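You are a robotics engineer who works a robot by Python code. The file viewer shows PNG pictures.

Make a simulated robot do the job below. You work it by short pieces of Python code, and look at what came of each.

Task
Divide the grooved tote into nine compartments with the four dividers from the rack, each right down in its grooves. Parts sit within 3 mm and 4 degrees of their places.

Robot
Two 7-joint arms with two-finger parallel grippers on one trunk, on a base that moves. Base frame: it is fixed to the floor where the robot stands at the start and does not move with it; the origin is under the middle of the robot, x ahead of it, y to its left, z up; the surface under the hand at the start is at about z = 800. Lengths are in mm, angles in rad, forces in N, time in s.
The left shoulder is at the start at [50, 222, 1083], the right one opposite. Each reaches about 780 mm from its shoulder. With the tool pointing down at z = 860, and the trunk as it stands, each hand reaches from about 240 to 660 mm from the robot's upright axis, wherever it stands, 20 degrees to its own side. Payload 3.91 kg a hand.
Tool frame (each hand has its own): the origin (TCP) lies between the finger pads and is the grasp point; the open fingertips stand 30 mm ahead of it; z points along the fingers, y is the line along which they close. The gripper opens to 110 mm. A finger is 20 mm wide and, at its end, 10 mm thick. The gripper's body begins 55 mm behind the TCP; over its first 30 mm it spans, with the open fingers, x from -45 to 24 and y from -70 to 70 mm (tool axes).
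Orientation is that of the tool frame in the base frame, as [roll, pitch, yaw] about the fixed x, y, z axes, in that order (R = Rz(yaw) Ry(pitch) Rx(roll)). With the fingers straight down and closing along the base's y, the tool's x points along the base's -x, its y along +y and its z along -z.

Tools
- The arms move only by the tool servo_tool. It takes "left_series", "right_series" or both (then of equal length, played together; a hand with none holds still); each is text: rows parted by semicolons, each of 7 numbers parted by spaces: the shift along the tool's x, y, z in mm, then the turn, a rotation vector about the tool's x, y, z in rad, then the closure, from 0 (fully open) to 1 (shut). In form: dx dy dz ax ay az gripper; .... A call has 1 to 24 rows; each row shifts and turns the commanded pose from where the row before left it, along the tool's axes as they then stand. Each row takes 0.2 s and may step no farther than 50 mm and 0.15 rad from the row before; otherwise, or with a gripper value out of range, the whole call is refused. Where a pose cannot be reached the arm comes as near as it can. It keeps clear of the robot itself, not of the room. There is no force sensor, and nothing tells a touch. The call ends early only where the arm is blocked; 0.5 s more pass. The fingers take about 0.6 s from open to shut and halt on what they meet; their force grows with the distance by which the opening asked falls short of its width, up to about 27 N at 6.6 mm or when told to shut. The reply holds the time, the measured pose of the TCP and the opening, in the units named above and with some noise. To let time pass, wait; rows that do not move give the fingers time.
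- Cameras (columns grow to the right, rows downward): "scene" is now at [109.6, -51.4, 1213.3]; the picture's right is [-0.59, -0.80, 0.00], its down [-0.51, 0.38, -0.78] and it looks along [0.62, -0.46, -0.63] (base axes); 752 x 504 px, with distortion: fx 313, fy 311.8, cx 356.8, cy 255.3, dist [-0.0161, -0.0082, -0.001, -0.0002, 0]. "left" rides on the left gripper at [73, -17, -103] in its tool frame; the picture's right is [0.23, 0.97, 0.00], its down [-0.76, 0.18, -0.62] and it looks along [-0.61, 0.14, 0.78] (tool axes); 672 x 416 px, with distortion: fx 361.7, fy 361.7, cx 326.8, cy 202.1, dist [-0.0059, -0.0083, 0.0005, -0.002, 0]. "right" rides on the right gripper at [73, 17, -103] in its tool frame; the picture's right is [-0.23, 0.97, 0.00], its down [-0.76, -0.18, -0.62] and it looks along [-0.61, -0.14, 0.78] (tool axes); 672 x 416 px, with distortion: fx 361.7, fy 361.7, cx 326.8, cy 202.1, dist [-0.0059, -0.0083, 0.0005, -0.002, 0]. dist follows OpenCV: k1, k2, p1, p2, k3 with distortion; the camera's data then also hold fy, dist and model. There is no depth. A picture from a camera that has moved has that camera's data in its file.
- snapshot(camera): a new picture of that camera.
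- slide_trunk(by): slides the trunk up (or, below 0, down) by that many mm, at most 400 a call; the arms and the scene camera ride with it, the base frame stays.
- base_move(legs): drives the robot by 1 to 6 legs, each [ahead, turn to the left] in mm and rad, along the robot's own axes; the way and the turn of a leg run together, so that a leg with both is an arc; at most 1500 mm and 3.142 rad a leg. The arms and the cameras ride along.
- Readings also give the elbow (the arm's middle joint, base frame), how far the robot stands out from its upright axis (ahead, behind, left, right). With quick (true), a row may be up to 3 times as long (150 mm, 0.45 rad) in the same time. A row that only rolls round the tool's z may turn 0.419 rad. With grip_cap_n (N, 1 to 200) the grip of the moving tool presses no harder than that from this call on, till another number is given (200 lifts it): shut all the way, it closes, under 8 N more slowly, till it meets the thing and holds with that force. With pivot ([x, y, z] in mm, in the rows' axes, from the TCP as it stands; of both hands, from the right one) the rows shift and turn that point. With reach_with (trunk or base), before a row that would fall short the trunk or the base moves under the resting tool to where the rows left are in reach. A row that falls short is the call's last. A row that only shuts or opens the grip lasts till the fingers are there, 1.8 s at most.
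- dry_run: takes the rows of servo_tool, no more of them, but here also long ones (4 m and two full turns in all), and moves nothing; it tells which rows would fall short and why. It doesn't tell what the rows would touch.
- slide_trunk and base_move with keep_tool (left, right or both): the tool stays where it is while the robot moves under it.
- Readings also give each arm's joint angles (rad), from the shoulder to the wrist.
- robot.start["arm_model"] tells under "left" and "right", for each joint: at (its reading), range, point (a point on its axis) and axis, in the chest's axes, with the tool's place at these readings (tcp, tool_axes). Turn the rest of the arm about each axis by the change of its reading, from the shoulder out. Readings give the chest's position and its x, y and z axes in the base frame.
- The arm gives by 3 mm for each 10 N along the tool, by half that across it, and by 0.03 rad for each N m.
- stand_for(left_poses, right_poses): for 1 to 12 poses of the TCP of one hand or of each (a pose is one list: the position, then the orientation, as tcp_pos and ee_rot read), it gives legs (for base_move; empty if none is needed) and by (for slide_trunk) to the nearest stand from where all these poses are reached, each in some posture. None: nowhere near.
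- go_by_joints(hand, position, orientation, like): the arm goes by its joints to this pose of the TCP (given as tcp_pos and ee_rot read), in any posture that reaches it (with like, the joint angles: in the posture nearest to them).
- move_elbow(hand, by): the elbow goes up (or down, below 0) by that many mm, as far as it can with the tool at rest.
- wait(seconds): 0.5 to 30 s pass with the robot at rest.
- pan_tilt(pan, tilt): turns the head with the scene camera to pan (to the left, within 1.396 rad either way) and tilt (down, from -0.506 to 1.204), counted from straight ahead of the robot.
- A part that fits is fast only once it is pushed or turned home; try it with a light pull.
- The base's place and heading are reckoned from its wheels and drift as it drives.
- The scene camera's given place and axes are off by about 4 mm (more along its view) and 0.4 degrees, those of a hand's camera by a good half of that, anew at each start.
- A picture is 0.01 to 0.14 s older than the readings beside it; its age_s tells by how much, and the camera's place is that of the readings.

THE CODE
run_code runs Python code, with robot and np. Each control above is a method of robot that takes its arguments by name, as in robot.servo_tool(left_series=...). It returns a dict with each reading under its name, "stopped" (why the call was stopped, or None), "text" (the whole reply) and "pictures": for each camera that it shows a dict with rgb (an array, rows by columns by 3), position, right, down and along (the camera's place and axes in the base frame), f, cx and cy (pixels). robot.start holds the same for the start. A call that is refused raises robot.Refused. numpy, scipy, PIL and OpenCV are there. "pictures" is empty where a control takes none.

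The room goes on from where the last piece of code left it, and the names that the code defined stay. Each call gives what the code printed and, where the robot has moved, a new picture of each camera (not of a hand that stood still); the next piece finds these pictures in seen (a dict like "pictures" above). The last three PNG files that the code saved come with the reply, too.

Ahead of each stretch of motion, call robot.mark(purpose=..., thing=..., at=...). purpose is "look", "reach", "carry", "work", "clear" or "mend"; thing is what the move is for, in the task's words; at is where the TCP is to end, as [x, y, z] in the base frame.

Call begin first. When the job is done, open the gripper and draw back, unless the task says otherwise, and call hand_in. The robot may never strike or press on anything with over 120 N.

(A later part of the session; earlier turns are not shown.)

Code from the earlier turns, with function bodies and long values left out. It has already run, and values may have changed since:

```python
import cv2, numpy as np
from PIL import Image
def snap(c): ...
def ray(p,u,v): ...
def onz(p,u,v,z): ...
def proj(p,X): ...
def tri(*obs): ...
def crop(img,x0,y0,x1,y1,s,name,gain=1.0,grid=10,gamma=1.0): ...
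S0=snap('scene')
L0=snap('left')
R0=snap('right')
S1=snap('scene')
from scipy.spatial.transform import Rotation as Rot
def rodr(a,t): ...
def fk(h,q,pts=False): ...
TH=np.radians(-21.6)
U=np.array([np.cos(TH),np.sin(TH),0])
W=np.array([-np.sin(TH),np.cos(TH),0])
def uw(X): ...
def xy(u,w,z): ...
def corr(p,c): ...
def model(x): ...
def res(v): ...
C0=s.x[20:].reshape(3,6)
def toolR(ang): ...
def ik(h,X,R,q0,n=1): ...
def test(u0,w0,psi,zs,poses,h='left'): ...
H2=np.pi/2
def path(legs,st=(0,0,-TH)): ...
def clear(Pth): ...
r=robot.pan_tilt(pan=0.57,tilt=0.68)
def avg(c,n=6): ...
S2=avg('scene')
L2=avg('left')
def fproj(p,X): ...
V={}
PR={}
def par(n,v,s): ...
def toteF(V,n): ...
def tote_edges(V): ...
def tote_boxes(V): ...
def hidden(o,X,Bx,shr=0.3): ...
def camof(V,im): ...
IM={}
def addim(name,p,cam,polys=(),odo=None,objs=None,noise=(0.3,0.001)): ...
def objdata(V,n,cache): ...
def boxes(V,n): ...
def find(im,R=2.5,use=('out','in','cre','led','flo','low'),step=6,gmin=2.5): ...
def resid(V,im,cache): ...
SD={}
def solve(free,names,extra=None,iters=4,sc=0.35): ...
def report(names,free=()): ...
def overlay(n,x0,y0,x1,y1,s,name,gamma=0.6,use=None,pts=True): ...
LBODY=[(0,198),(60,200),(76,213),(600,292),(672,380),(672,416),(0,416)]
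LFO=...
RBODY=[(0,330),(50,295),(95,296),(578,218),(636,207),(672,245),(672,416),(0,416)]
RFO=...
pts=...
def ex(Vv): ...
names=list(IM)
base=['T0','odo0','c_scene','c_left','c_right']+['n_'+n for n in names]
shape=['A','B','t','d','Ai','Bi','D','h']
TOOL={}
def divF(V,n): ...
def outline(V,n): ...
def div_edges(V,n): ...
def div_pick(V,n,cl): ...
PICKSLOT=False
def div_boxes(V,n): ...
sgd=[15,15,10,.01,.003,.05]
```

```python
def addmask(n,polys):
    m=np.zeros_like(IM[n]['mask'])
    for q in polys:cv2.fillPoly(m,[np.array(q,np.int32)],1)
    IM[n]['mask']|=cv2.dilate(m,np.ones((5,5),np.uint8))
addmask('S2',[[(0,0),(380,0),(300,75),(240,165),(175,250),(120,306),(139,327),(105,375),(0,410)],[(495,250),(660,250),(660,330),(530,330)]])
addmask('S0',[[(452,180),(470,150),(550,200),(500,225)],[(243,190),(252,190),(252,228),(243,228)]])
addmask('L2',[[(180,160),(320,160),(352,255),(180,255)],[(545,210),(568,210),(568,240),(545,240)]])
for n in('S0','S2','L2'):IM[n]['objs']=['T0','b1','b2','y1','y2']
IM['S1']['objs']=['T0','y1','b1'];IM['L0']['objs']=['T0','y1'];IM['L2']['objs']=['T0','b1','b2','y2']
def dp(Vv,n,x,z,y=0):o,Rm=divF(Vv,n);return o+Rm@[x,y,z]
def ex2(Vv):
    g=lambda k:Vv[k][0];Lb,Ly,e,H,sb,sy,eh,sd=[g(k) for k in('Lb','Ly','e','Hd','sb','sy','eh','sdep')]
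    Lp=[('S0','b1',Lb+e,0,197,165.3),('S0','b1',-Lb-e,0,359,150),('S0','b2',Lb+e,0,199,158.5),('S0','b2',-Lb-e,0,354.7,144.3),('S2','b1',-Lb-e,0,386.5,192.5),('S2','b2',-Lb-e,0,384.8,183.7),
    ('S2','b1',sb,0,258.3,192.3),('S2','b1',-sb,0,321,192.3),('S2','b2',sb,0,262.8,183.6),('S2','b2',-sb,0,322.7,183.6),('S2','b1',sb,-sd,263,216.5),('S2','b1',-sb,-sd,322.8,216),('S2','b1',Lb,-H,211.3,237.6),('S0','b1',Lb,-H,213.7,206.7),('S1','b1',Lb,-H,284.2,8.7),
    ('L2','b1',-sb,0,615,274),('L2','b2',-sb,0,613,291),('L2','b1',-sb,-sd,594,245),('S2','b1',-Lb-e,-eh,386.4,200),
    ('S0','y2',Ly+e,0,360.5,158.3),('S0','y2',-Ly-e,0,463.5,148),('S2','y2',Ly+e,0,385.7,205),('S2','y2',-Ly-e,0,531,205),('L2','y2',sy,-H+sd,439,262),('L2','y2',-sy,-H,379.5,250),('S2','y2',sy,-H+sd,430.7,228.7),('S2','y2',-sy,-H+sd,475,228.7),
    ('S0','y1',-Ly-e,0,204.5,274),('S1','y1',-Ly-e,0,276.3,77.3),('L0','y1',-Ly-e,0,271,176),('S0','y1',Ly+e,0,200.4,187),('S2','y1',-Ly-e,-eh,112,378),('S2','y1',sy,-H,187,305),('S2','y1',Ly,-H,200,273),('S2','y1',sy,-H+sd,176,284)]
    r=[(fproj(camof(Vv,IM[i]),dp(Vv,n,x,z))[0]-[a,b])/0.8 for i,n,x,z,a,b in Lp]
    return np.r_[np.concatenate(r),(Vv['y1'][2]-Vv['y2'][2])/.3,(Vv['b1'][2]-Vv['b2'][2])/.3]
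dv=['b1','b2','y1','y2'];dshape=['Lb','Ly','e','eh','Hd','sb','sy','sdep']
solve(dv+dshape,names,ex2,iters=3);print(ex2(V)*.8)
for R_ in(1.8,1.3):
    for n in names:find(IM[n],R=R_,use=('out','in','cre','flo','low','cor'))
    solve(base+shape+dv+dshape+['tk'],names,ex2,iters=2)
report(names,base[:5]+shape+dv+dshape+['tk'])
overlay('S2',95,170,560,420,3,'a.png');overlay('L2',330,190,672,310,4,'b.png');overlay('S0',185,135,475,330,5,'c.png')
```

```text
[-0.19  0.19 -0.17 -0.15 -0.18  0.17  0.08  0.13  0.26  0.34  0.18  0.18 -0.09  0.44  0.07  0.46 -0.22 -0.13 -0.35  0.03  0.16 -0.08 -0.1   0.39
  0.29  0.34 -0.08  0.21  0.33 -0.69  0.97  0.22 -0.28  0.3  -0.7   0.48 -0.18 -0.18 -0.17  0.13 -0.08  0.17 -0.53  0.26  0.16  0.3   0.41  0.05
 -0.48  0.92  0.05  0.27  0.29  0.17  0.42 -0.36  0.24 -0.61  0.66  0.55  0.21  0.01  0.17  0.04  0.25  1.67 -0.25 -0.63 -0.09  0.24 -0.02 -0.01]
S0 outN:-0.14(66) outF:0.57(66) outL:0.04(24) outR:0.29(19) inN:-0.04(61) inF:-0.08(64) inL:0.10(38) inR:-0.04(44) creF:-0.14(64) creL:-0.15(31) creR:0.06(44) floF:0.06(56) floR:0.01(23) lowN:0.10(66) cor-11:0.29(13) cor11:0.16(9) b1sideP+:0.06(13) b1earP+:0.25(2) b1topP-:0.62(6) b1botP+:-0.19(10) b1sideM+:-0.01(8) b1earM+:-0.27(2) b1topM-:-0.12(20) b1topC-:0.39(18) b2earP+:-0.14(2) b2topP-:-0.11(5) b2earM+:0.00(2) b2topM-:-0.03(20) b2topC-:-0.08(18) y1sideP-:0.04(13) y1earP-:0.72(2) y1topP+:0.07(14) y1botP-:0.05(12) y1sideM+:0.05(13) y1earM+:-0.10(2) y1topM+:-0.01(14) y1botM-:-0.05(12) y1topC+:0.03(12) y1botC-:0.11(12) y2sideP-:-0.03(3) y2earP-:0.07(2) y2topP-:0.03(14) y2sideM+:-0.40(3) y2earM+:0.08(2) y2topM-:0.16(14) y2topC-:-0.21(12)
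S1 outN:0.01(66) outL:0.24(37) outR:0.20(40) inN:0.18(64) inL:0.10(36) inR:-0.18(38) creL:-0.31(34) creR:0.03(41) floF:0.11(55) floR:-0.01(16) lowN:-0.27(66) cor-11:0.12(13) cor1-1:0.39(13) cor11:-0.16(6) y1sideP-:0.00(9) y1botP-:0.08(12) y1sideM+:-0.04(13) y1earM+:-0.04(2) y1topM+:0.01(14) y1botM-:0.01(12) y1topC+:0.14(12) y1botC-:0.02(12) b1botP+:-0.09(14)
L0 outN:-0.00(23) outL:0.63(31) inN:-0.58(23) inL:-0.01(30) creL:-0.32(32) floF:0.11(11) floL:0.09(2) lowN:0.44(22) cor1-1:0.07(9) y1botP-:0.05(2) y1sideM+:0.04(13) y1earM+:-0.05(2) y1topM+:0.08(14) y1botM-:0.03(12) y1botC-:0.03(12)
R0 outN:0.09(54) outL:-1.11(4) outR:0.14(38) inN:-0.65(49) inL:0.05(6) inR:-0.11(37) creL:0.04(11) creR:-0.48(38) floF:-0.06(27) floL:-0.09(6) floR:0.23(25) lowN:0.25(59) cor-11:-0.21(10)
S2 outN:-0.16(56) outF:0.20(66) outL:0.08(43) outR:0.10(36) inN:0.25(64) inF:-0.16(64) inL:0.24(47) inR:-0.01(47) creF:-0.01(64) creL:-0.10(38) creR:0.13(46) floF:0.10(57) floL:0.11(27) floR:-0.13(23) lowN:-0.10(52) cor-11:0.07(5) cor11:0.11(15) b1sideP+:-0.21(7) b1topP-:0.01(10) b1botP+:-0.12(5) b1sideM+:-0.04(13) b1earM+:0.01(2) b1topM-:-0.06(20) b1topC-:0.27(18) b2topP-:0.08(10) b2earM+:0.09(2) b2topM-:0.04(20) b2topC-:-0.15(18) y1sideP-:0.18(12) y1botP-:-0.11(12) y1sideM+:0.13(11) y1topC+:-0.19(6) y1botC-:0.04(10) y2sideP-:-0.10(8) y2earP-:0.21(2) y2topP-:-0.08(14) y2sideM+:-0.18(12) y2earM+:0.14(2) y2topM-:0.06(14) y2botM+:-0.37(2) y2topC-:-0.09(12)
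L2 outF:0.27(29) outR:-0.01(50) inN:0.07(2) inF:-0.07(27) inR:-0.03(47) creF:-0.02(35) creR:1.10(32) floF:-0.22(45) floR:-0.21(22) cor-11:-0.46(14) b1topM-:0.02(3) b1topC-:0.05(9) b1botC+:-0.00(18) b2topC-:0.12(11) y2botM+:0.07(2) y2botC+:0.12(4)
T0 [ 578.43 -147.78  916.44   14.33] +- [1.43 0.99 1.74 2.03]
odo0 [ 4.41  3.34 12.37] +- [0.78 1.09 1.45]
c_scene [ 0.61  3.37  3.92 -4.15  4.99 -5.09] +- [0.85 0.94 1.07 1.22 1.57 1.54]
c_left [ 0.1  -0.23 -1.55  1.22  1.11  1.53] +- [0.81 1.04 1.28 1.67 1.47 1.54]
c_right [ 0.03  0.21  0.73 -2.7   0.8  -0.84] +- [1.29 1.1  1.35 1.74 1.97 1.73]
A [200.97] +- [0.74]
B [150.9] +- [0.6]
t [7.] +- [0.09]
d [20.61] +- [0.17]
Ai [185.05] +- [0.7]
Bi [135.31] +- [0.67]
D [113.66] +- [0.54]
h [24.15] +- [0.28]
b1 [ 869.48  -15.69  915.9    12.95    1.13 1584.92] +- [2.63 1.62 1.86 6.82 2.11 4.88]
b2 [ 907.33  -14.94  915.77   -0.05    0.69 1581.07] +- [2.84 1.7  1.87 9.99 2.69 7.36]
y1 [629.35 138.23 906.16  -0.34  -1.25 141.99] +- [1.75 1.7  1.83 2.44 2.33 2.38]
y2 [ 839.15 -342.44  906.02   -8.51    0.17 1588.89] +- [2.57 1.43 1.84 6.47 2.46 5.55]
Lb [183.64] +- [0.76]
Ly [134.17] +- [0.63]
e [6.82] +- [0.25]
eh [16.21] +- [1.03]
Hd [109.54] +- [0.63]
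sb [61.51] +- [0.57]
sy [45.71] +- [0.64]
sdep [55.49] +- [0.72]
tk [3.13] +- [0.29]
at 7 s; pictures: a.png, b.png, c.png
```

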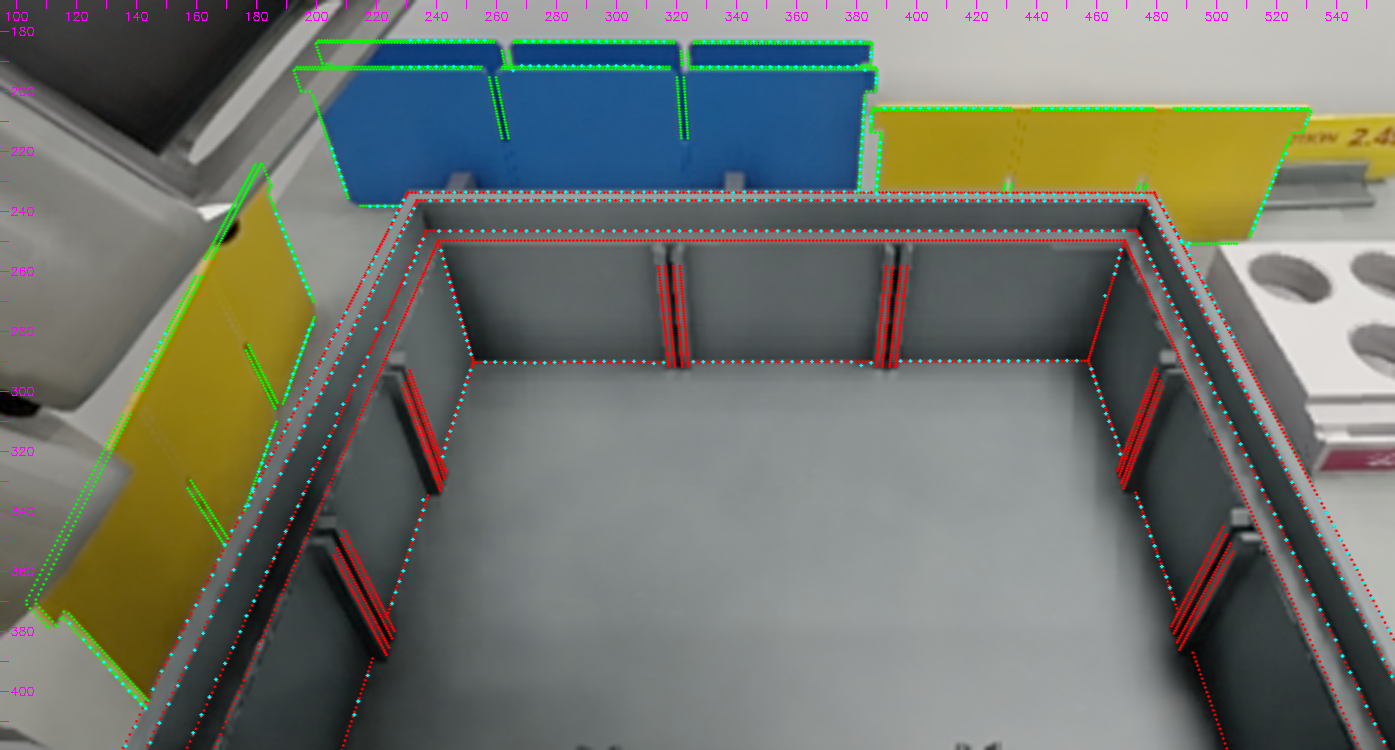

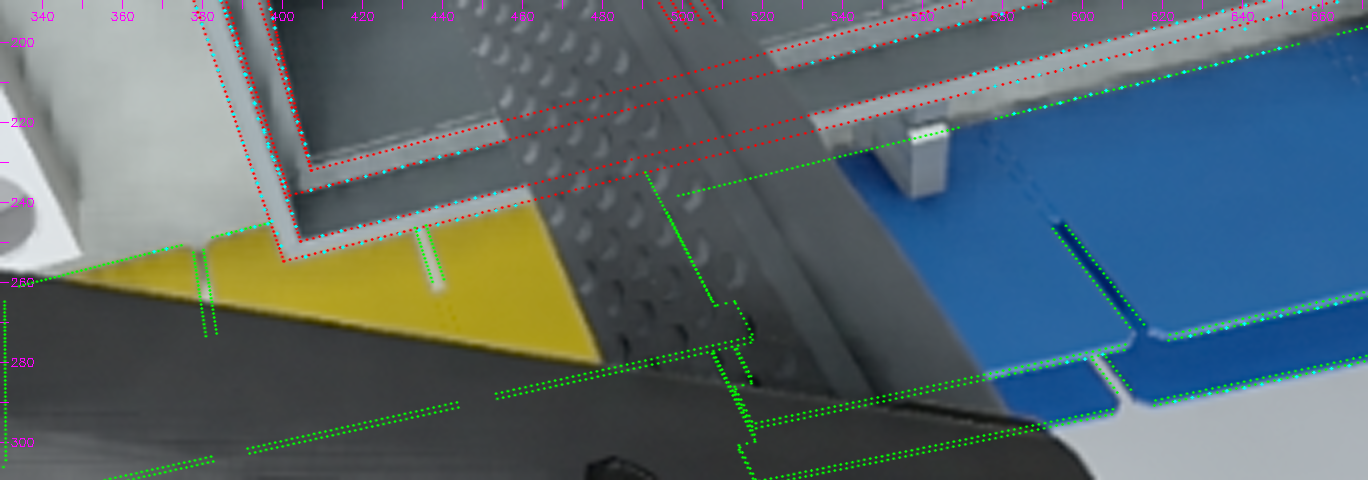

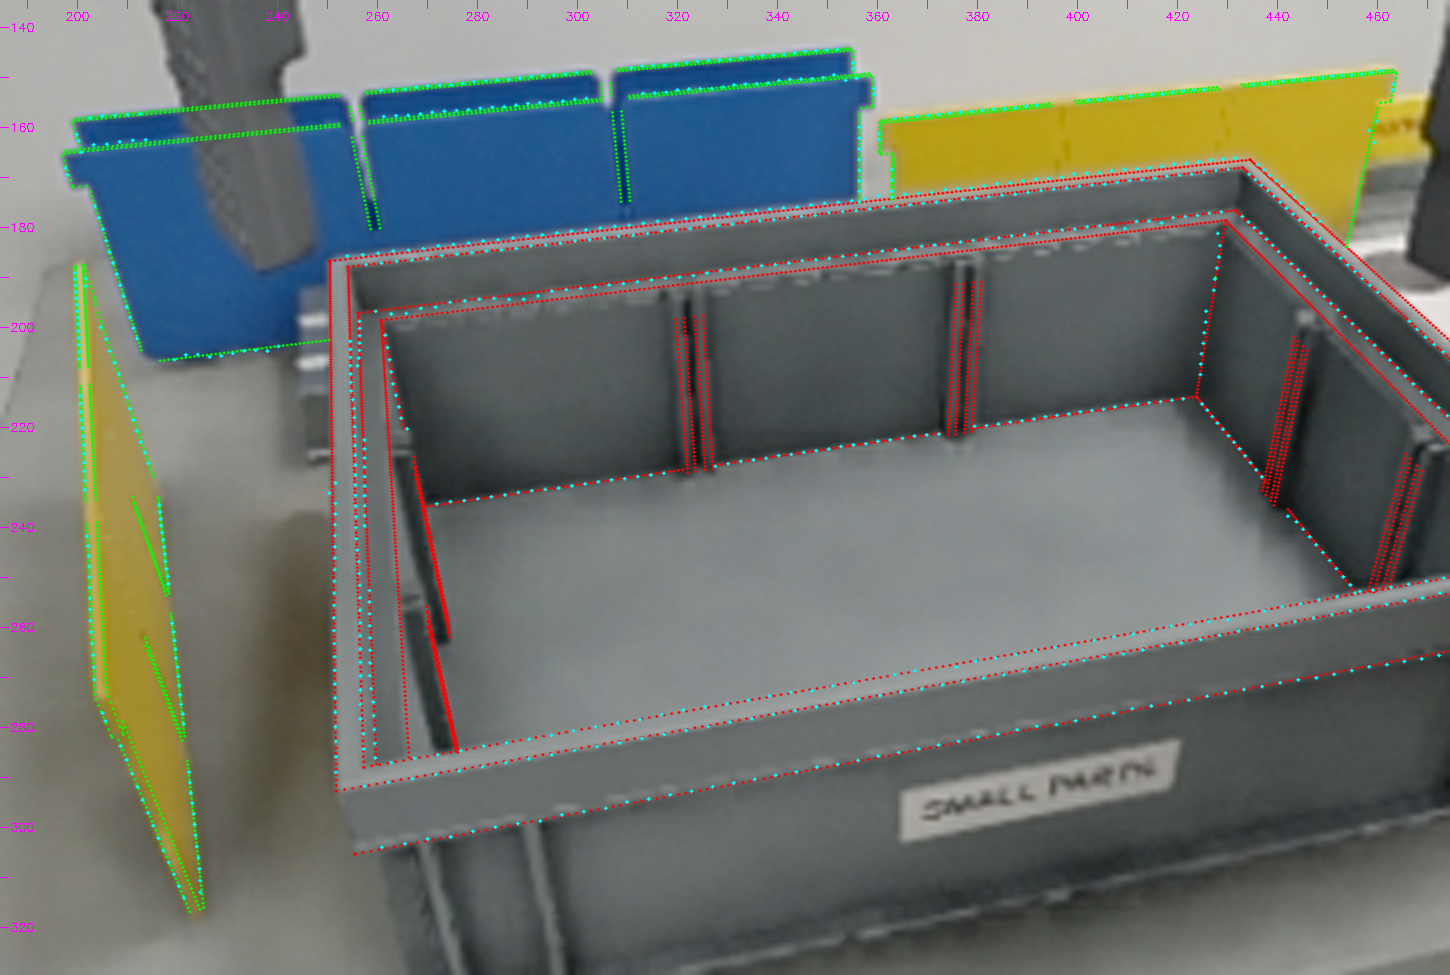

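```python
from scipy.spatial.transform import Slerp
from scipy.interpolate import PchipInterpolator
LAST={'r':r}
def pose(r=None,h='left'):
    r=r or LAST['r'];return np.array(r[h+'_tcp_pos'],float),Rot.from_euler('xyz',r[h+'_ee_rot']).as_matrix()
def tR(ang):return toolR(ang+TH)
def show(r=None):
    r=r or LAST['r'];X,R=pose(r);a=np.arctan2(R[:,0]@W,R[:,0]@U)
    print('t',r['time_s'],'stopped',r['stopped'],'uw',uw(X),'ang %.4f'%a,'tilt(mrad) u %.1f w %.1f'%(1e3*R[:,2]@U,1e3*R[:,2]@W),'open',r['left_opening'],'elbow',uw(r['left_elbow']),'q',r['left_joint angles'],'chest',r['chest position'])
def mkrows(X0,R0,pts,g):
    rows=[];X,R=X0,R0
    for i,(X1,R1) in enumerate(pts):
        d=R.T@(X1-X);a=Rot.from_matrix(R.T@R1).as_rotvec();gi=g[i] if np.ndim(g) else g
        assert np.linalg.norm(d)<=50 and np.linalg.norm(a)<=.15,(i,d,a)
        rows.append(' '.join(['%.3f'%v for v in d]+['%.5f'%v for v in a]+['%.4f'%gi]));X,R=X1,R1
    return '; '.join(rows)
def curve(X0,R0,way,R1,vmax=44,rspan=(0,1),rad=25,nmin=2,ease=0.25):
    # polyline with rounded corners, eased speed; rotation spread over rspan of the length
    P=[X0]+list(way);D=[P[0]]
    for i in range(1,len(P)-1):
        a,b,c=P[i-1:i+2];ri=rad[i-1] if np.ndim(rad) else rad
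        la=min(ri,np.linalg.norm(b-a)*(1 if i==1 else .5));lc=min(ri,np.linalg.norm(c-b)*(1 if i==len(P)-2 else .5))
        p=b+(a-b)/np.linalg.norm(a-b)*la;q=b+(c-b)/np.linalg.norm(c-b)*lc
        for t in np.linspace(0,1,12):D.append((1-t)**2*p+2*t*(1-t)*b+t*t*q)
    D.append(P[-1]);D=np.array(D);s=np.r_[0,np.cumsum(np.linalg.norm(np.diff(D,axis=0),axis=1)+1e-9)];Lt=s[-1]
    rv=Rot.from_matrix(R0.T@R1).as_rotvec()
    for n in range(nmin,60):
        t=(np.arange(n)+.5)/n;v=np.minimum(1,np.minimum(t,1-t)/ease+.15);f=np.cumsum(v)/v.sum()
        fr=np.clip((f-rspan[0])/(rspan[1]-rspan[0]),0,1)
        if np.max(np.diff(np.r_[0,f]))*Lt<=vmax and np.max(np.diff(np.r_[0,fr]))*np.linalg.norm(rv)<=.14:break
    return [(np.array([np.interp(fi*Lt,s,D[:,k]) for k in range(3)]),R0@Rot.from_rotvec(rv*ri).as_matrix()) for fi,ri in zip(f,fr)]
def run(rows,**k):
    r=robot.servo_tool(left_series=rows,**k);LAST['r']=r;show(r);return r
def gop(o):return 1-o/110
X0,R0_=pose();tgt=xy(869.5,-15.7,985);Rt=tR(H2+.014)
pts_=curve(X0,R0_,[tgt],Rt);n=len(pts_);print(n)
rows=mkrows(X0,R0_,pts_,np.minimum(1,np.arange(1,n+1)/(n-4))*gop(26))
print(robot.dry_run(left_series=rows)['text'])
```

```text
16
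every row is in reach
at 7 s; pictures: scene
```

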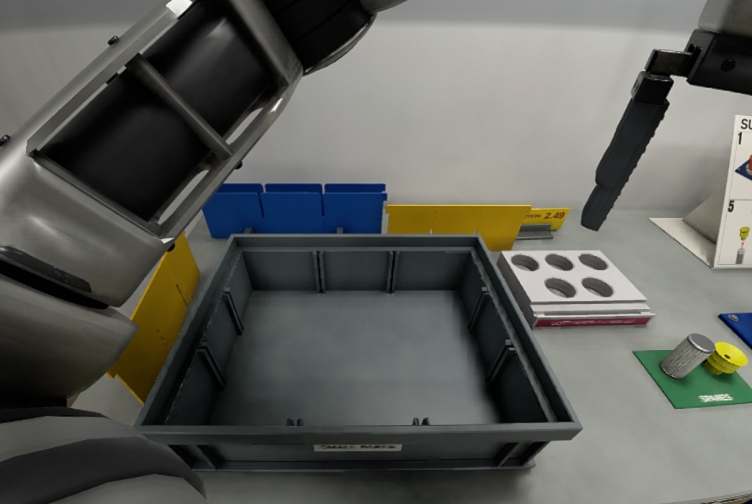

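```python
robot.mark(purpose="reach",thing="first long divider",at=list(xy(869.5,-15.7,906)))
r=run(rows);print(r['text'])
S3=avg('scene',3);L3=avg('left',4)
addim('L3',L3,'left',[LBODY],objs=['T0','b1','b2','y1','y2'])
overlay('L3',0,0,672,320,2,'a.png')
```

```text
t 10.5 stopped None uw [868.74 -15.59 984.7 ] ang 1.5830 tilt(mrad) u 0.6 w -1.0 open 25.9 elbow [ 631.72  142.46 1120.5 ] q [1.766, 0.993, -1.581, 1.087, 1.597, -1.754, -0.897] chest [135.3, -187.6, 1085.9]
time_s: 10.5
left_tcp_pos: [802.0, -334.3, 984.7]
left_ee_rot: [3.141, 0.001, 1.206]
left_opening: 25.9
left_joint angles: [1.766, 0.993, -1.581, 1.087, 1.597, -1.754, -0.897]
left_elbow: [639.8, -100.1, 1120.5]
right_tcp_pos: [-25.4, -654.3, 1077.8]
right_ee_rot: [-3.142, 0.001, 2.199]
right_opening: 110.0
right_joint angles: [0.401, 1.747, 0.145, 2.014, -1.157, 1.981, -2.635]
right_elbow: [-253.4, -529.4, 1144.7]
left joints allow a turn about the tool's z of: [2.094, -3.84]
trunk travel left (down, up): [-325.0, 157.0]
robot x, y, heading: [133.6, -186.0, -0.94]
stands out: [570.0, 293.0, 530.0, 580.0]
chest position: [135.3, -187.6, 1085.9]
chest axes: [[0.5874, -0.8093, 0.0], [0.8093, 0.5874, 0.0], [0.0, 0.0, 1.0]]
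head pan, tilt: [0.571, 0.681]
at 11 s; pictures: scene, left, a.png
```

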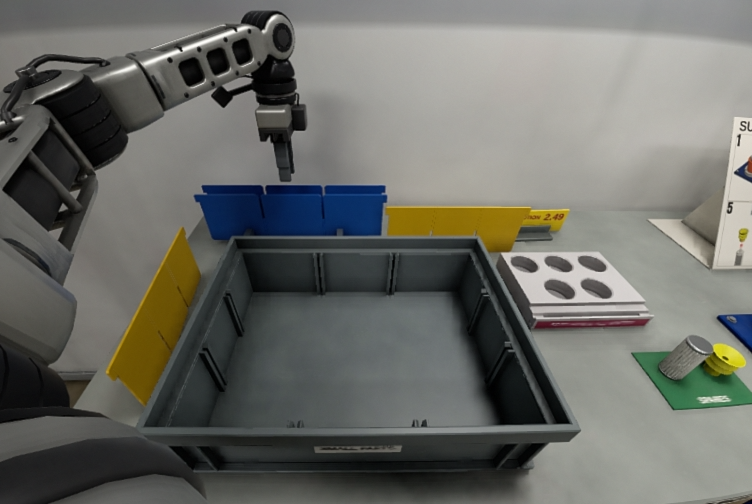

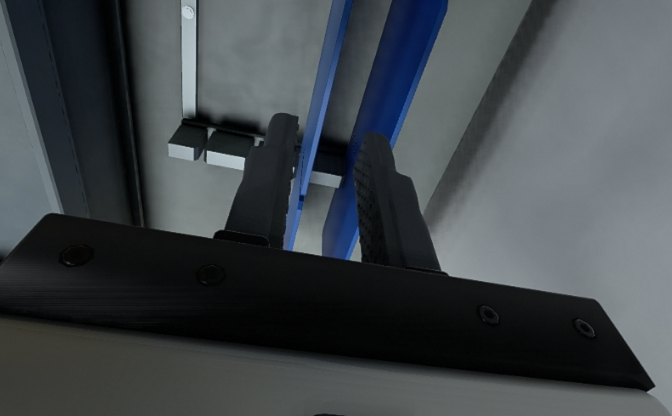

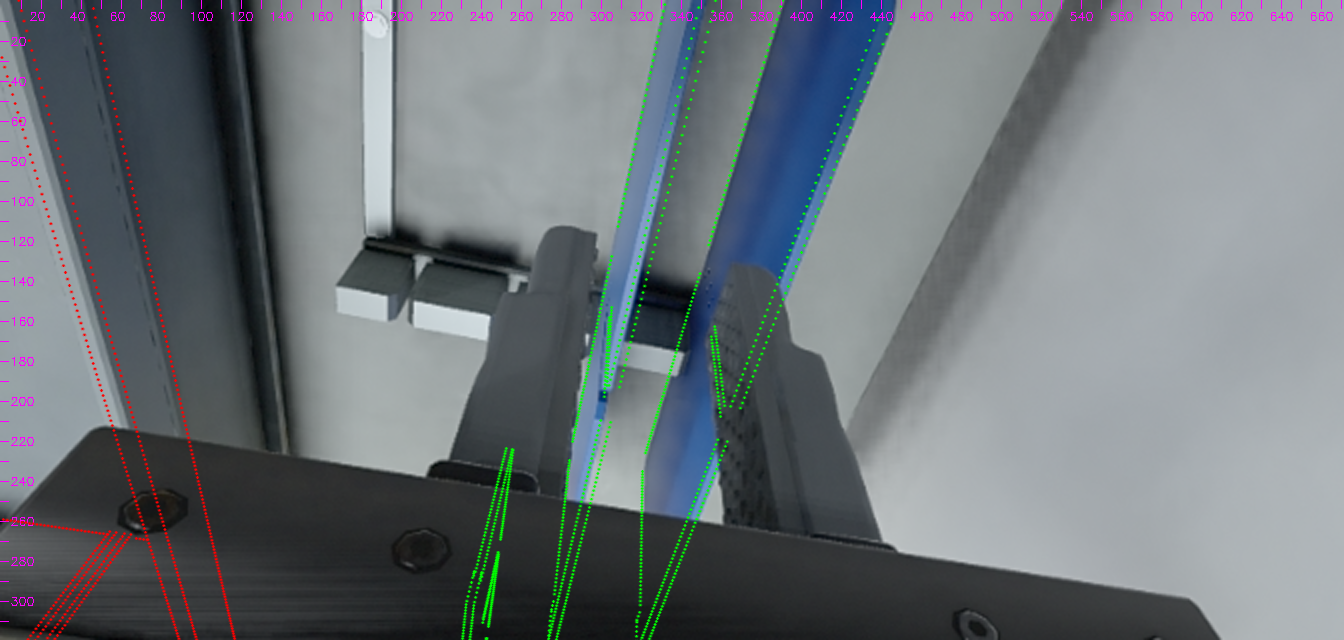

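```python
addmask('L3',[[(212,240),(225,228),(250,147),(263,143),(268,115),(298,112),(299,140),(287,250)],[(362,131),(388,133),(397,172),(412,178),(445,275),(360,262),(354,175)],[(165,115),(345,145),(345,190),(165,160)]])
addim('S3',S3,'scene',[[(0,400),(100,410),(175,445),(210,504),(0,504)],[(495,250),(660,250),(660,330),(530,330)],[(270,100),(300,100),(296,184),(276,184)]],objs=['T0','b1','b2','y1','y2'],noise=(.5,.0015))
names=list(IM);base=['T0','odo0','c_scene','c_left','c_right']+['n_'+n for n in names]
crop(L3['rgb'],280,0,460,140,7,'a.png',gamma=0.6)
crop(L3['rgb'],0,0,160,240,4,'b.png',gamma=0.6)
```

```text
at 11 s; pictures: a.png, b.png
```

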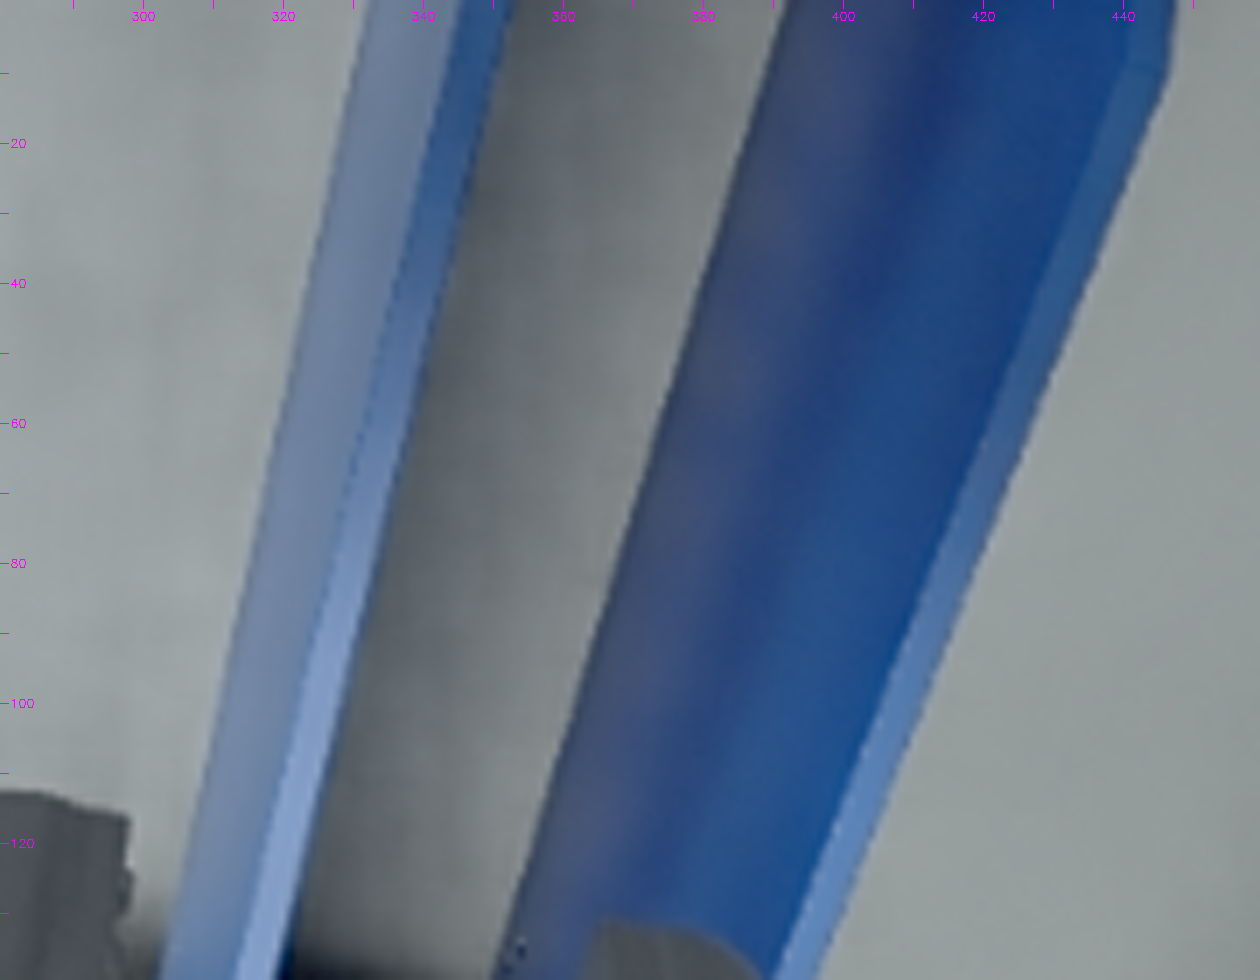

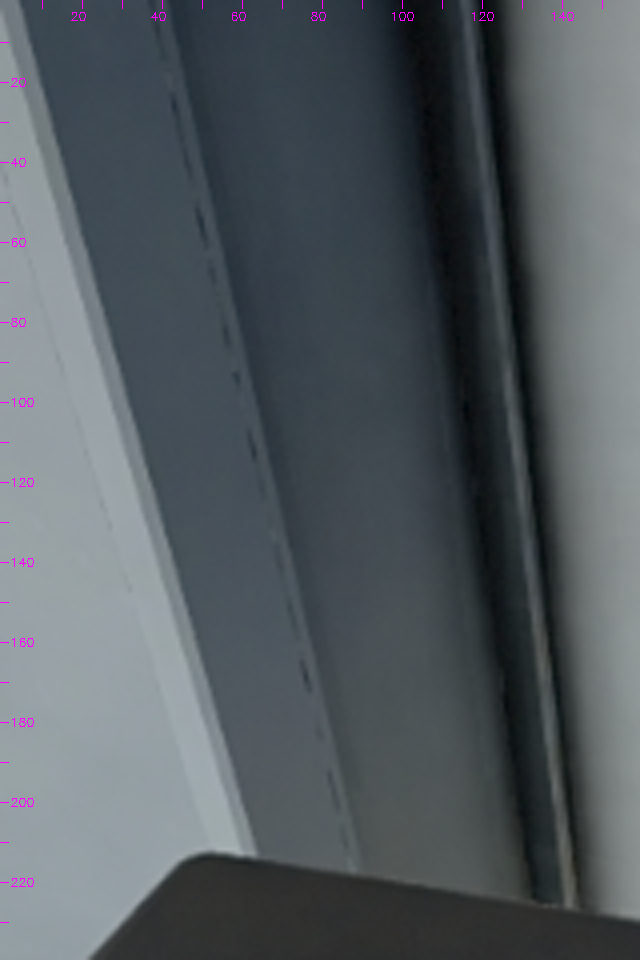

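```python
USE=('out','in','cre','flo','low','cor')
find(IM['L3'],R=7,use=('out',),step=4);find(IM['S3'],R=2,use=USE)
allfree=lambda:base+shape+dv+dshape+['tk']
solve(allfree(),names,ex2,iters=2,sc=1.0)
for R_ in(2,1.3):
    find(IM['L3'],R=R_+.5,use=('out','low'),step=4);find(IM['S3'],R=R_,use=USE)
    solve(allfree(),names,ex2,iters=2)
report(['L3','S3'],base[:5]+['n_L3','n_L2','n_S2','n_S3']+shape+dv+dshape+['tk'])
overlay('L3',0,0,480,270,3,'a.png')
```

```text
L3 outF:-0.02(27) lowF:-0.03(34) b1topM-:0.11(6) b1topC-:-0.19(19) b1botC+:0.07(21) b2sideM+:0.05(3) b2topM-:-0.08(2) b2botM+:-0.02(13) b2topC-:0.08(17) b2botC+:-0.01(24)
S3 outN:-0.15(56) outF:0.13(66) outL:0.17(46) outR:0.09(38) inN:0.14(64) inF:-0.03(64) inL:0.12(47) inR:0.04(47) creF:-0.05(64) creL:0.05(23) creR:0.11(46) floF:0.05(57) floL:0.09(31) floR:-0.11(21) lowN:0.00(46) cor-11:0.29(8) cor11:0.18(15) b1sideP+:-0.11(13) b1earP+:-0.03(2) b1topP-:0.33(20) b1botP+:-0.02(5) b1sideM+:0.04(13) b1earM+:0.06(2) b1topM-:-0.22(20) b1topC-:0.14(18) b2earP+:-0.06(2) b2topP-:-0.09(20) b2earM+:0.03(2) b2topM-:0.06(20) b2topC-:-0.05(8) y1sideP-:0.16(13) y1earP-:-0.04(2) y1topP+:-0.06(13) y1botP-:-0.04(12) y1sideM+:0.19(12) y1earM+:-0.14(2) y1topM+:0.14(14) y1topC+:-0.05(12) y1botC-:-0.00(12) y2sideP-:-0.13(8) y2earP-:0.20(2) y2topP-:-0.13(14) y2sideM+:-0.17(12) y2earM+:0.16(2) y2topM-:0.10(14) y2botM+:-0.49(2) y2topC-:-0.12(12)
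T0 [ 577.93 -147.82  917.38   14.69] +- [0.62 0.71 1.21 1.5 ]
odo0 [ 4.52  2.67 12.33] +- [0.66 0.76 1.22]
c_scene [ 0.45  3.09  3.78 -4.12  5.22 -5.75] +- [0.73 0.89 0.97 1.05 1.33 1.25]
c_left [ 0.1  -0.69 -1.28  0.52  1.65  1.11] +- [0.6  0.86 1.12 1.31 1.23 1.3 ]
c_right [ 0.64  0.27  0.39 -2.86  1.27 -0.99] +- [0.92 1.01 1.11 1.68 1.84 1.62]
n_L3 [ 0.   -0.06  0.1   0.36 -0.03 -0.37] +- [0.3  0.29 0.3  0.95 0.95 0.95]
n_L2 [-0.    0.02 -0.06 -0.48  0.21  0.55] +- [0.29 0.29 0.29 0.86 0.89 0.85]
n_S2 [ 0.15  0.04  0.1  -0.25  0.41 -0.64] +- [0.4  0.36 0.33 0.86 0.96 0.92]
n_S3 [-0.14  0.06  0.08 -0.1   0.85 -1.2 ] +- [0.41 0.36 0.33 0.86 0.96 0.92]
A [200.58] +- [0.3]
B [150.54] +- [0.23]
t [7.03] +- [0.08]
d [20.53] +- [0.14]
Ai [184.68] +- [0.31]
Bi [135.13] +- [0.42]
D [113.45] +- [0.37]
h [24.01] +- [0.18]
b1 [ 867.31  -15.98  917.21   -0.9     2.01 1586.59] +- [0.67 1.08 1.28 2.74 1.51 2.24]
b2 [ 907.67  -15.23  916.34   -0.06   -0.22 1584.39] +- [0.74 1.13 1.3  2.89 1.55 1.92]
y1 [628.47 137.57 907.58  -1.18  -0.82 142.12] +- [0.77 1.03 1.28 2.15 1.93 1.89]
y2 [ 837.48 -341.8   907.39  -14.2     1.15 1588.94] +- [1.21 0.87 1.31 5.51 2.29 4.64]
Lb [183.18] +- [0.32]
Ly [133.82] +- [0.36]
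e [6.8] +- [0.18]
eh [16.47] +- [1.01]
Hd [109.71] +- [0.33]
sb [61.37] +- [0.52]
sy [45.59] +- [0.62]
sdep [55.62] +- [0.66]
tk [2.91] +- [0.24]
at 11 s; pictures: a.png
```

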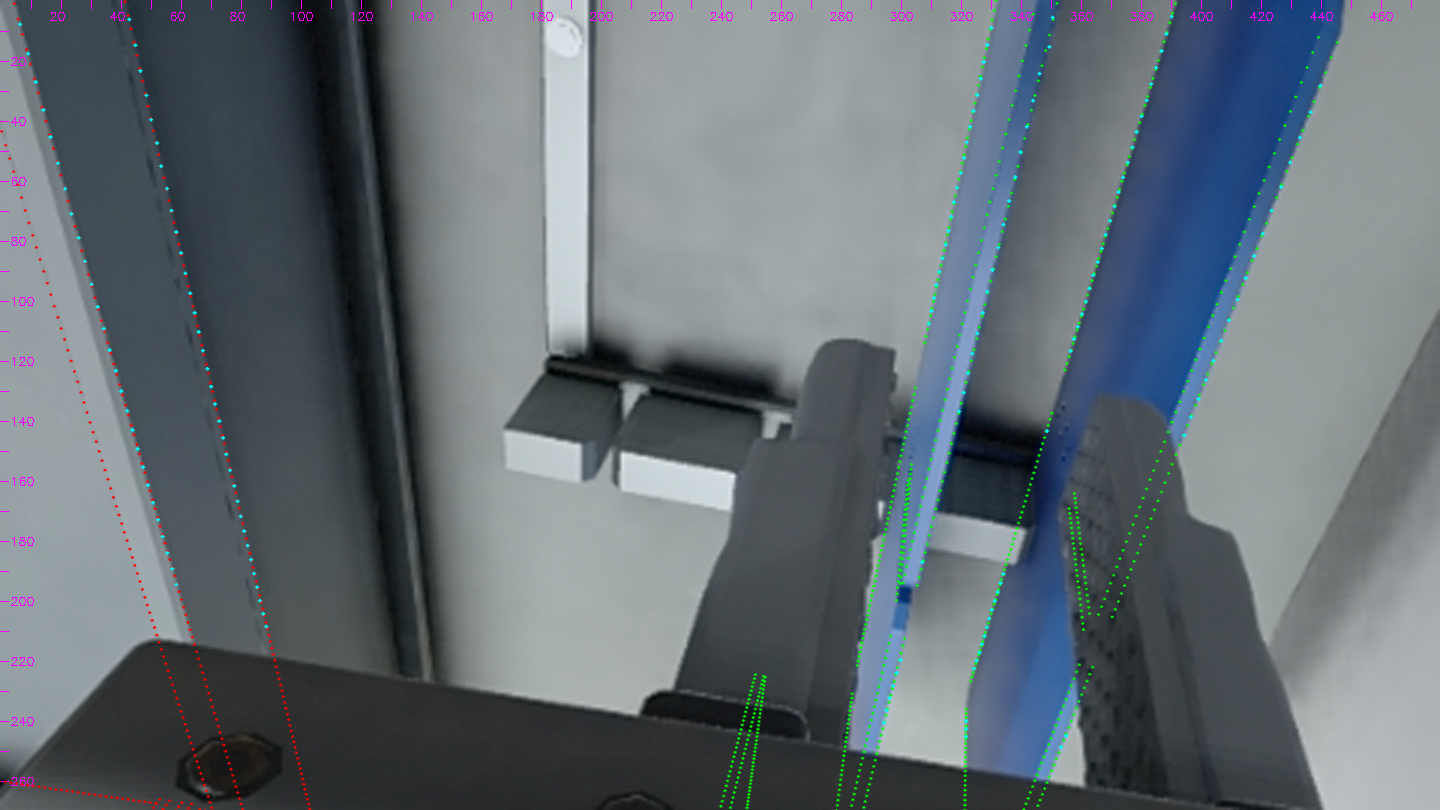

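```python
X0,R0_=pose();Rt=tR(V['b1'][5]);tgt=xy(V['b1'][0],V['b1'][1],V['b1'][2]-10)
pts_=curve(X0,R0_,[tgt],Rt,vmax=26);n=len(pts_)
rows=mkrows(X0,R0_,pts_+[pts_[-1]]*2,[gop(26)]*(n+1)+[1]);print(n)
r=run(rows)
L4=avg('left',3);S4=avg('scene',3)
crop(L4['rgb'],200,0,480,280,4,'a.png',gamma=0.6)
```

```text
4
t 12.2 stopped None uw [867.66 -16.66 906.  ] ang 1.5870 tilt(mrad) u -1.6 w -2.0 open 2.7 elbow [ 634.38  149.32 1092.5 ] q [1.691, 1.023, -1.705, 1.145, 1.642, -1.569, -0.874] chest [135.3, -188.4, 1077.3]
at 12 s; pictures: scene, left, a.png
```

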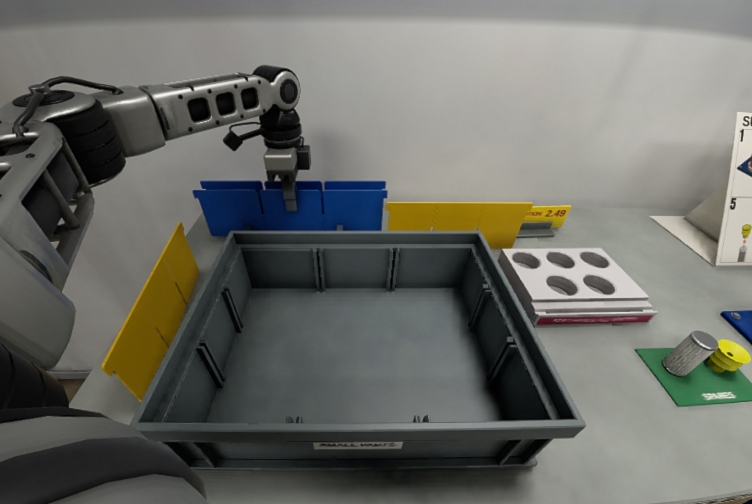

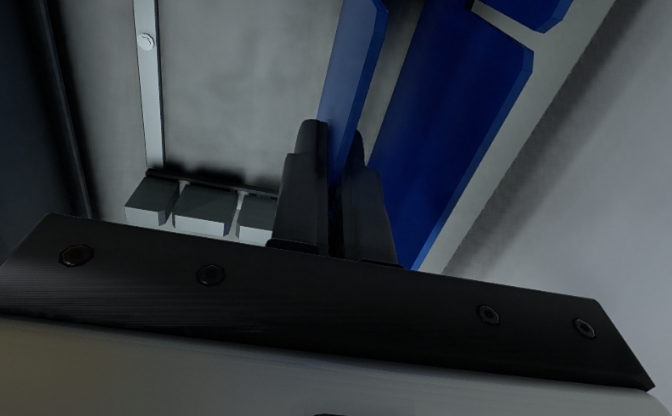

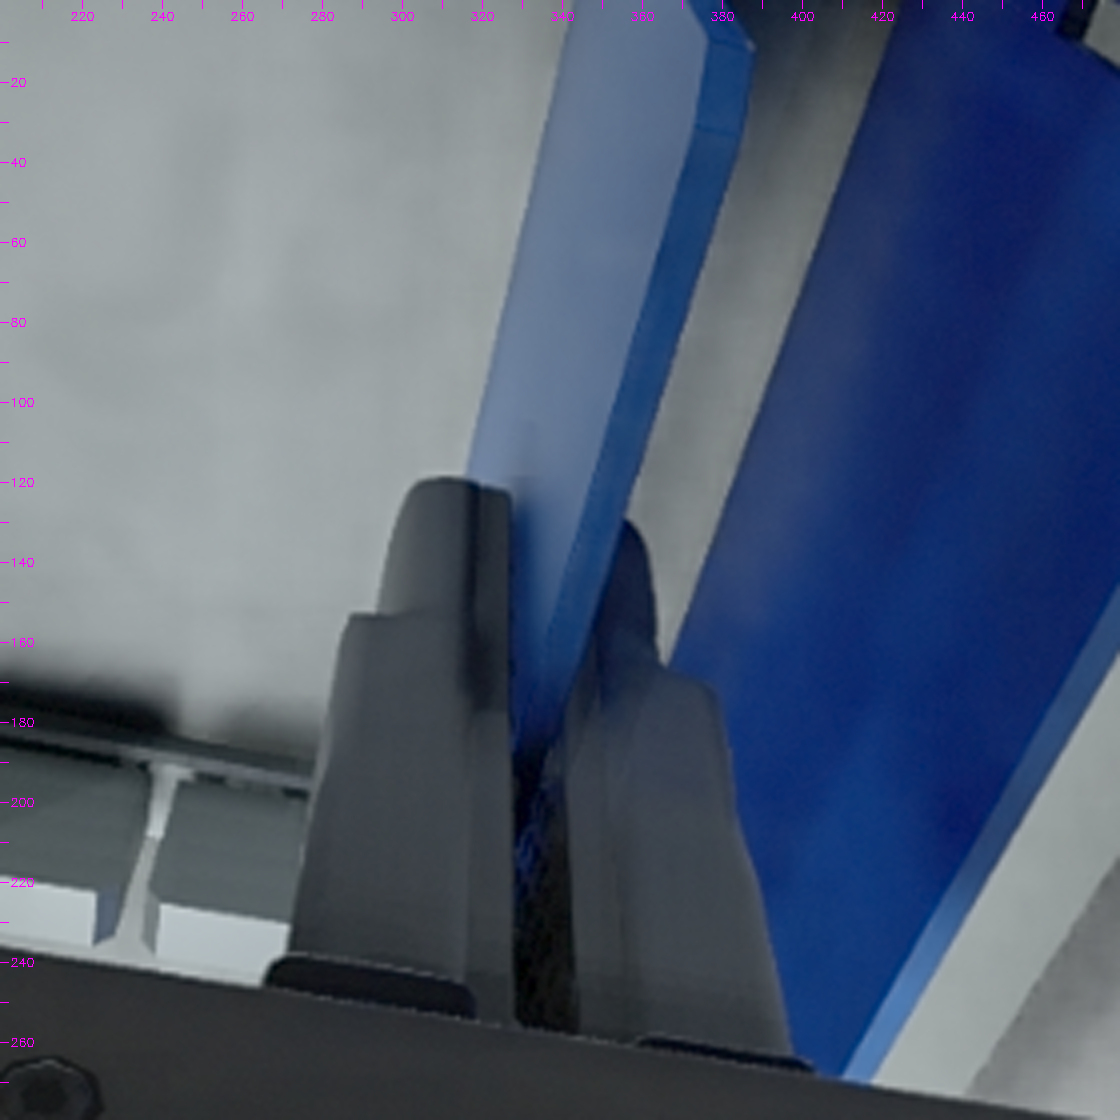

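```python
def tp(x,y,z,n='T0'):o,Rm=toteF(V,n);return o+Rm@[x,y,z]
X0,R0_=pose();Xg1,Rg1=X0,R0_;Rt=tR(H2+V['T0'][3]);g=tp(-45,0,0)
way=[np.r_[X0[:2],1048],np.r_[g[:2],1048],np.r_[g[:2],1011]]
pts_=curve(X0,R0_,way,Rt,vmax=38,rad=[22,25],rspan=(.3,.8));rows=mkrows(X0,R0_,pts_,1);print(len(pts_),np.array([uw(p[0]) for p in pts_]))
d=robot.dry_run(left_series=rows)['text'];print(d)
if 'every row is in reach' in d:
    robot.mark(purpose="carry",thing="first long divider",at=list(np.r_[g[:2],902]))
    r=run(rows);L5=avg('left',4);S5=avg('scene',4)
```

```text
17 [[ 867.66  -16.66  915.99]
 [ 867.66  -16.66  934.75]
 [ 867.66  -16.66  962.29]
 [ 867.66  -16.66  998.61]
 [ 866.31  -17.2  1035.76]
 [ 836.45  -28.95 1048.  ]
 [ 801.74  -42.62 1048.  ]
 [ 767.03  -56.29 1048.  ]
 [ 732.32  -69.96 1048.  ]
 [ 697.61  -83.63 1048.  ]
 [ 662.89  -97.3  1048.  ]
 [ 628.18 -110.97 1048.  ]
 [ 593.47 -124.64 1048.  ]
 [ 559.68 -137.95 1048.  ]
 [ 536.72 -146.99 1038.99]
 [ 532.93 -148.48 1020.99]
 [ 532.93 -148.48 1011.  ]]
every row is in reach
t 16.0 stopped None uw [ 535.14 -148.75 1012.4 ] ang 1.5840 tilt(mrad) u -0.6 w 2.0 open 2.7 elbow [ 631.34  124.13 1165.2 ] q [2.019, 0.885, -1.552, 2.26, 2.028, -1.669, 0.41] chest [135.5, -188.4, 1075.9]
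at 16 s; pictures: scene, left
```

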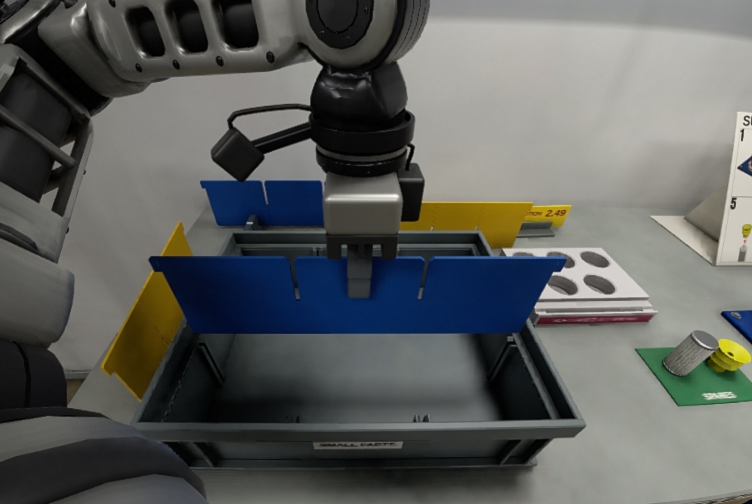

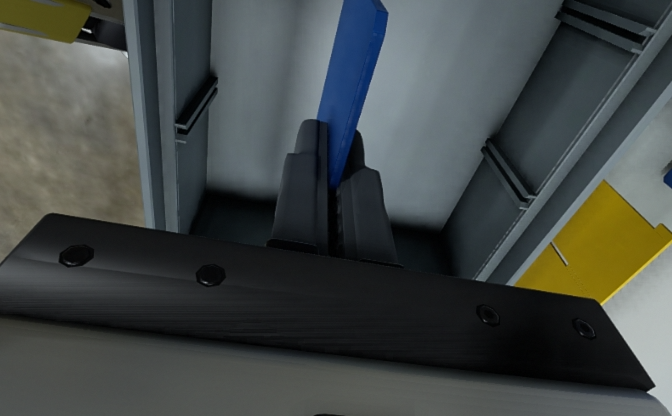

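```python
rr=robot.snapshot(camera='left');print(rr['text'])
# tool pose from the hand camera's nominal data
Pl=robot.start['pictures']['left']
def camM(p):return np.stack([p['right'],p['down'],p['along']],1)
Rs=[];Xs=[]
for p,rd in((L3,None),):pass
Xr,Rr=pose(robot.start);Mc=Rr.T@camM(Pl);pc=Rr.T@(Pl['position']-Xr);print(Mc,pc)
Xr,Rr=pose(r);print(Rr.T@camM(L5),Rr.T@(L5['position']-Xr))
print(np.array2string(Rr.T@camM(L5),precision=4),np.array2string(Mc,precision=4))
```

```text
taken
[[ 0.23 -0.76 -0.61]
 [ 0.97  0.18  0.14]
 [ 0.   -0.62  0.78]] [  71.77  -16.45 -101.51]
[[ 0.23 -0.76 -0.61]
 [ 0.97  0.18  0.14]
 [ 0.   -0.62  0.78]] [  73.05  -16.99 -102.24]
[[ 0.228  -0.7612 -0.6071]
 [ 0.9737  0.1788  0.1417]
 [ 0.0008 -0.6233  0.782 ]] [[ 0.2288 -0.7609 -0.6072]
 [ 0.9734  0.1795  0.1418]
 [ 0.0012 -0.6235  0.7818]]
at 16 s; pictures: none, as the robot has not moved
```

```python
al=np.array([-0.6073,0.1415,0.7818]);rt_=np.array([0.2275,0.9738,0]);al/=np.linalg.norm(al);rt_-=al*(al@rt_);rt_/=np.linalg.norm(rt_)
Mc=np.stack([rt_,np.cross(al,rt_),al],1);pc=np.array([73,-17,-103.])
def toolof(p):
    R=Rot.from_matrix(camM(p)@Mc.T).as_matrix();return p['position']-R@pc,R
def showtool(p):
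    X,R=toolof(p);print('tool',uw(X),'ang %.4f'%np.arctan2(R[:,0]@W,R[:,0]@U),'tilt(mrad) u %.1f w %.1f'%(1e3*R[:,2]@U,1e3*R[:,2]@W))
for p in(L3,L4,L5):showtool(p)
LFC=[[(265,245),(275,200),(286,153),(294,150),(301,120),(328,120),(328,190),(340,188),(355,128),(362,135),(366,165),(380,172),(404,268)]]
SSH=[(0,400),(100,410),(175,445),(210,504),(0,504)]
X5,R5=toolof(L5);a5=np.arctan2(R5[:,0]@W,R5[:,0]@U)
par('bh1',[*(uw(X5)+[0,.7,11]),0,0,a5],[8,8,8,.02,.02,.02])
addim('L5',L5,'left',[LBODY]+LFC,objs=['T0','bh1'])
addim('S5',S5,'scene',[SSH,[(305,60),(430,60),(430,225),(400,262),(375,262),(373,300),(345,300),(345,262),(322,262)],[(0,0),(90,90),(70,400),(0,400)]],objs=['T0','bh1'],noise=(.5,.0015))
addim('L4',L4,'left',[LBODY]+LFC+[[(120,165),(280,190),(280,245),(120,225)]],objs=['T0','b2'])
overlay('S5',130,230,600,460,3,'a.png');overlay('L5',110,0,672,300,2.5,'b.png')
```

```text
tool [868.76 -15.16 984.12] ang 1.5815 tilt(mrad) u 1.0 w -1.3
tool [868.72 -15.35 906.09] ang 1.5840 tilt(mrad) u 0.4 w 0.2
tool [ 535.15 -148.67 1011.62] ang 1.5848 tilt(mrad) u -1.1 w 2.2
at 16 s; pictures: a.png, b.png
```

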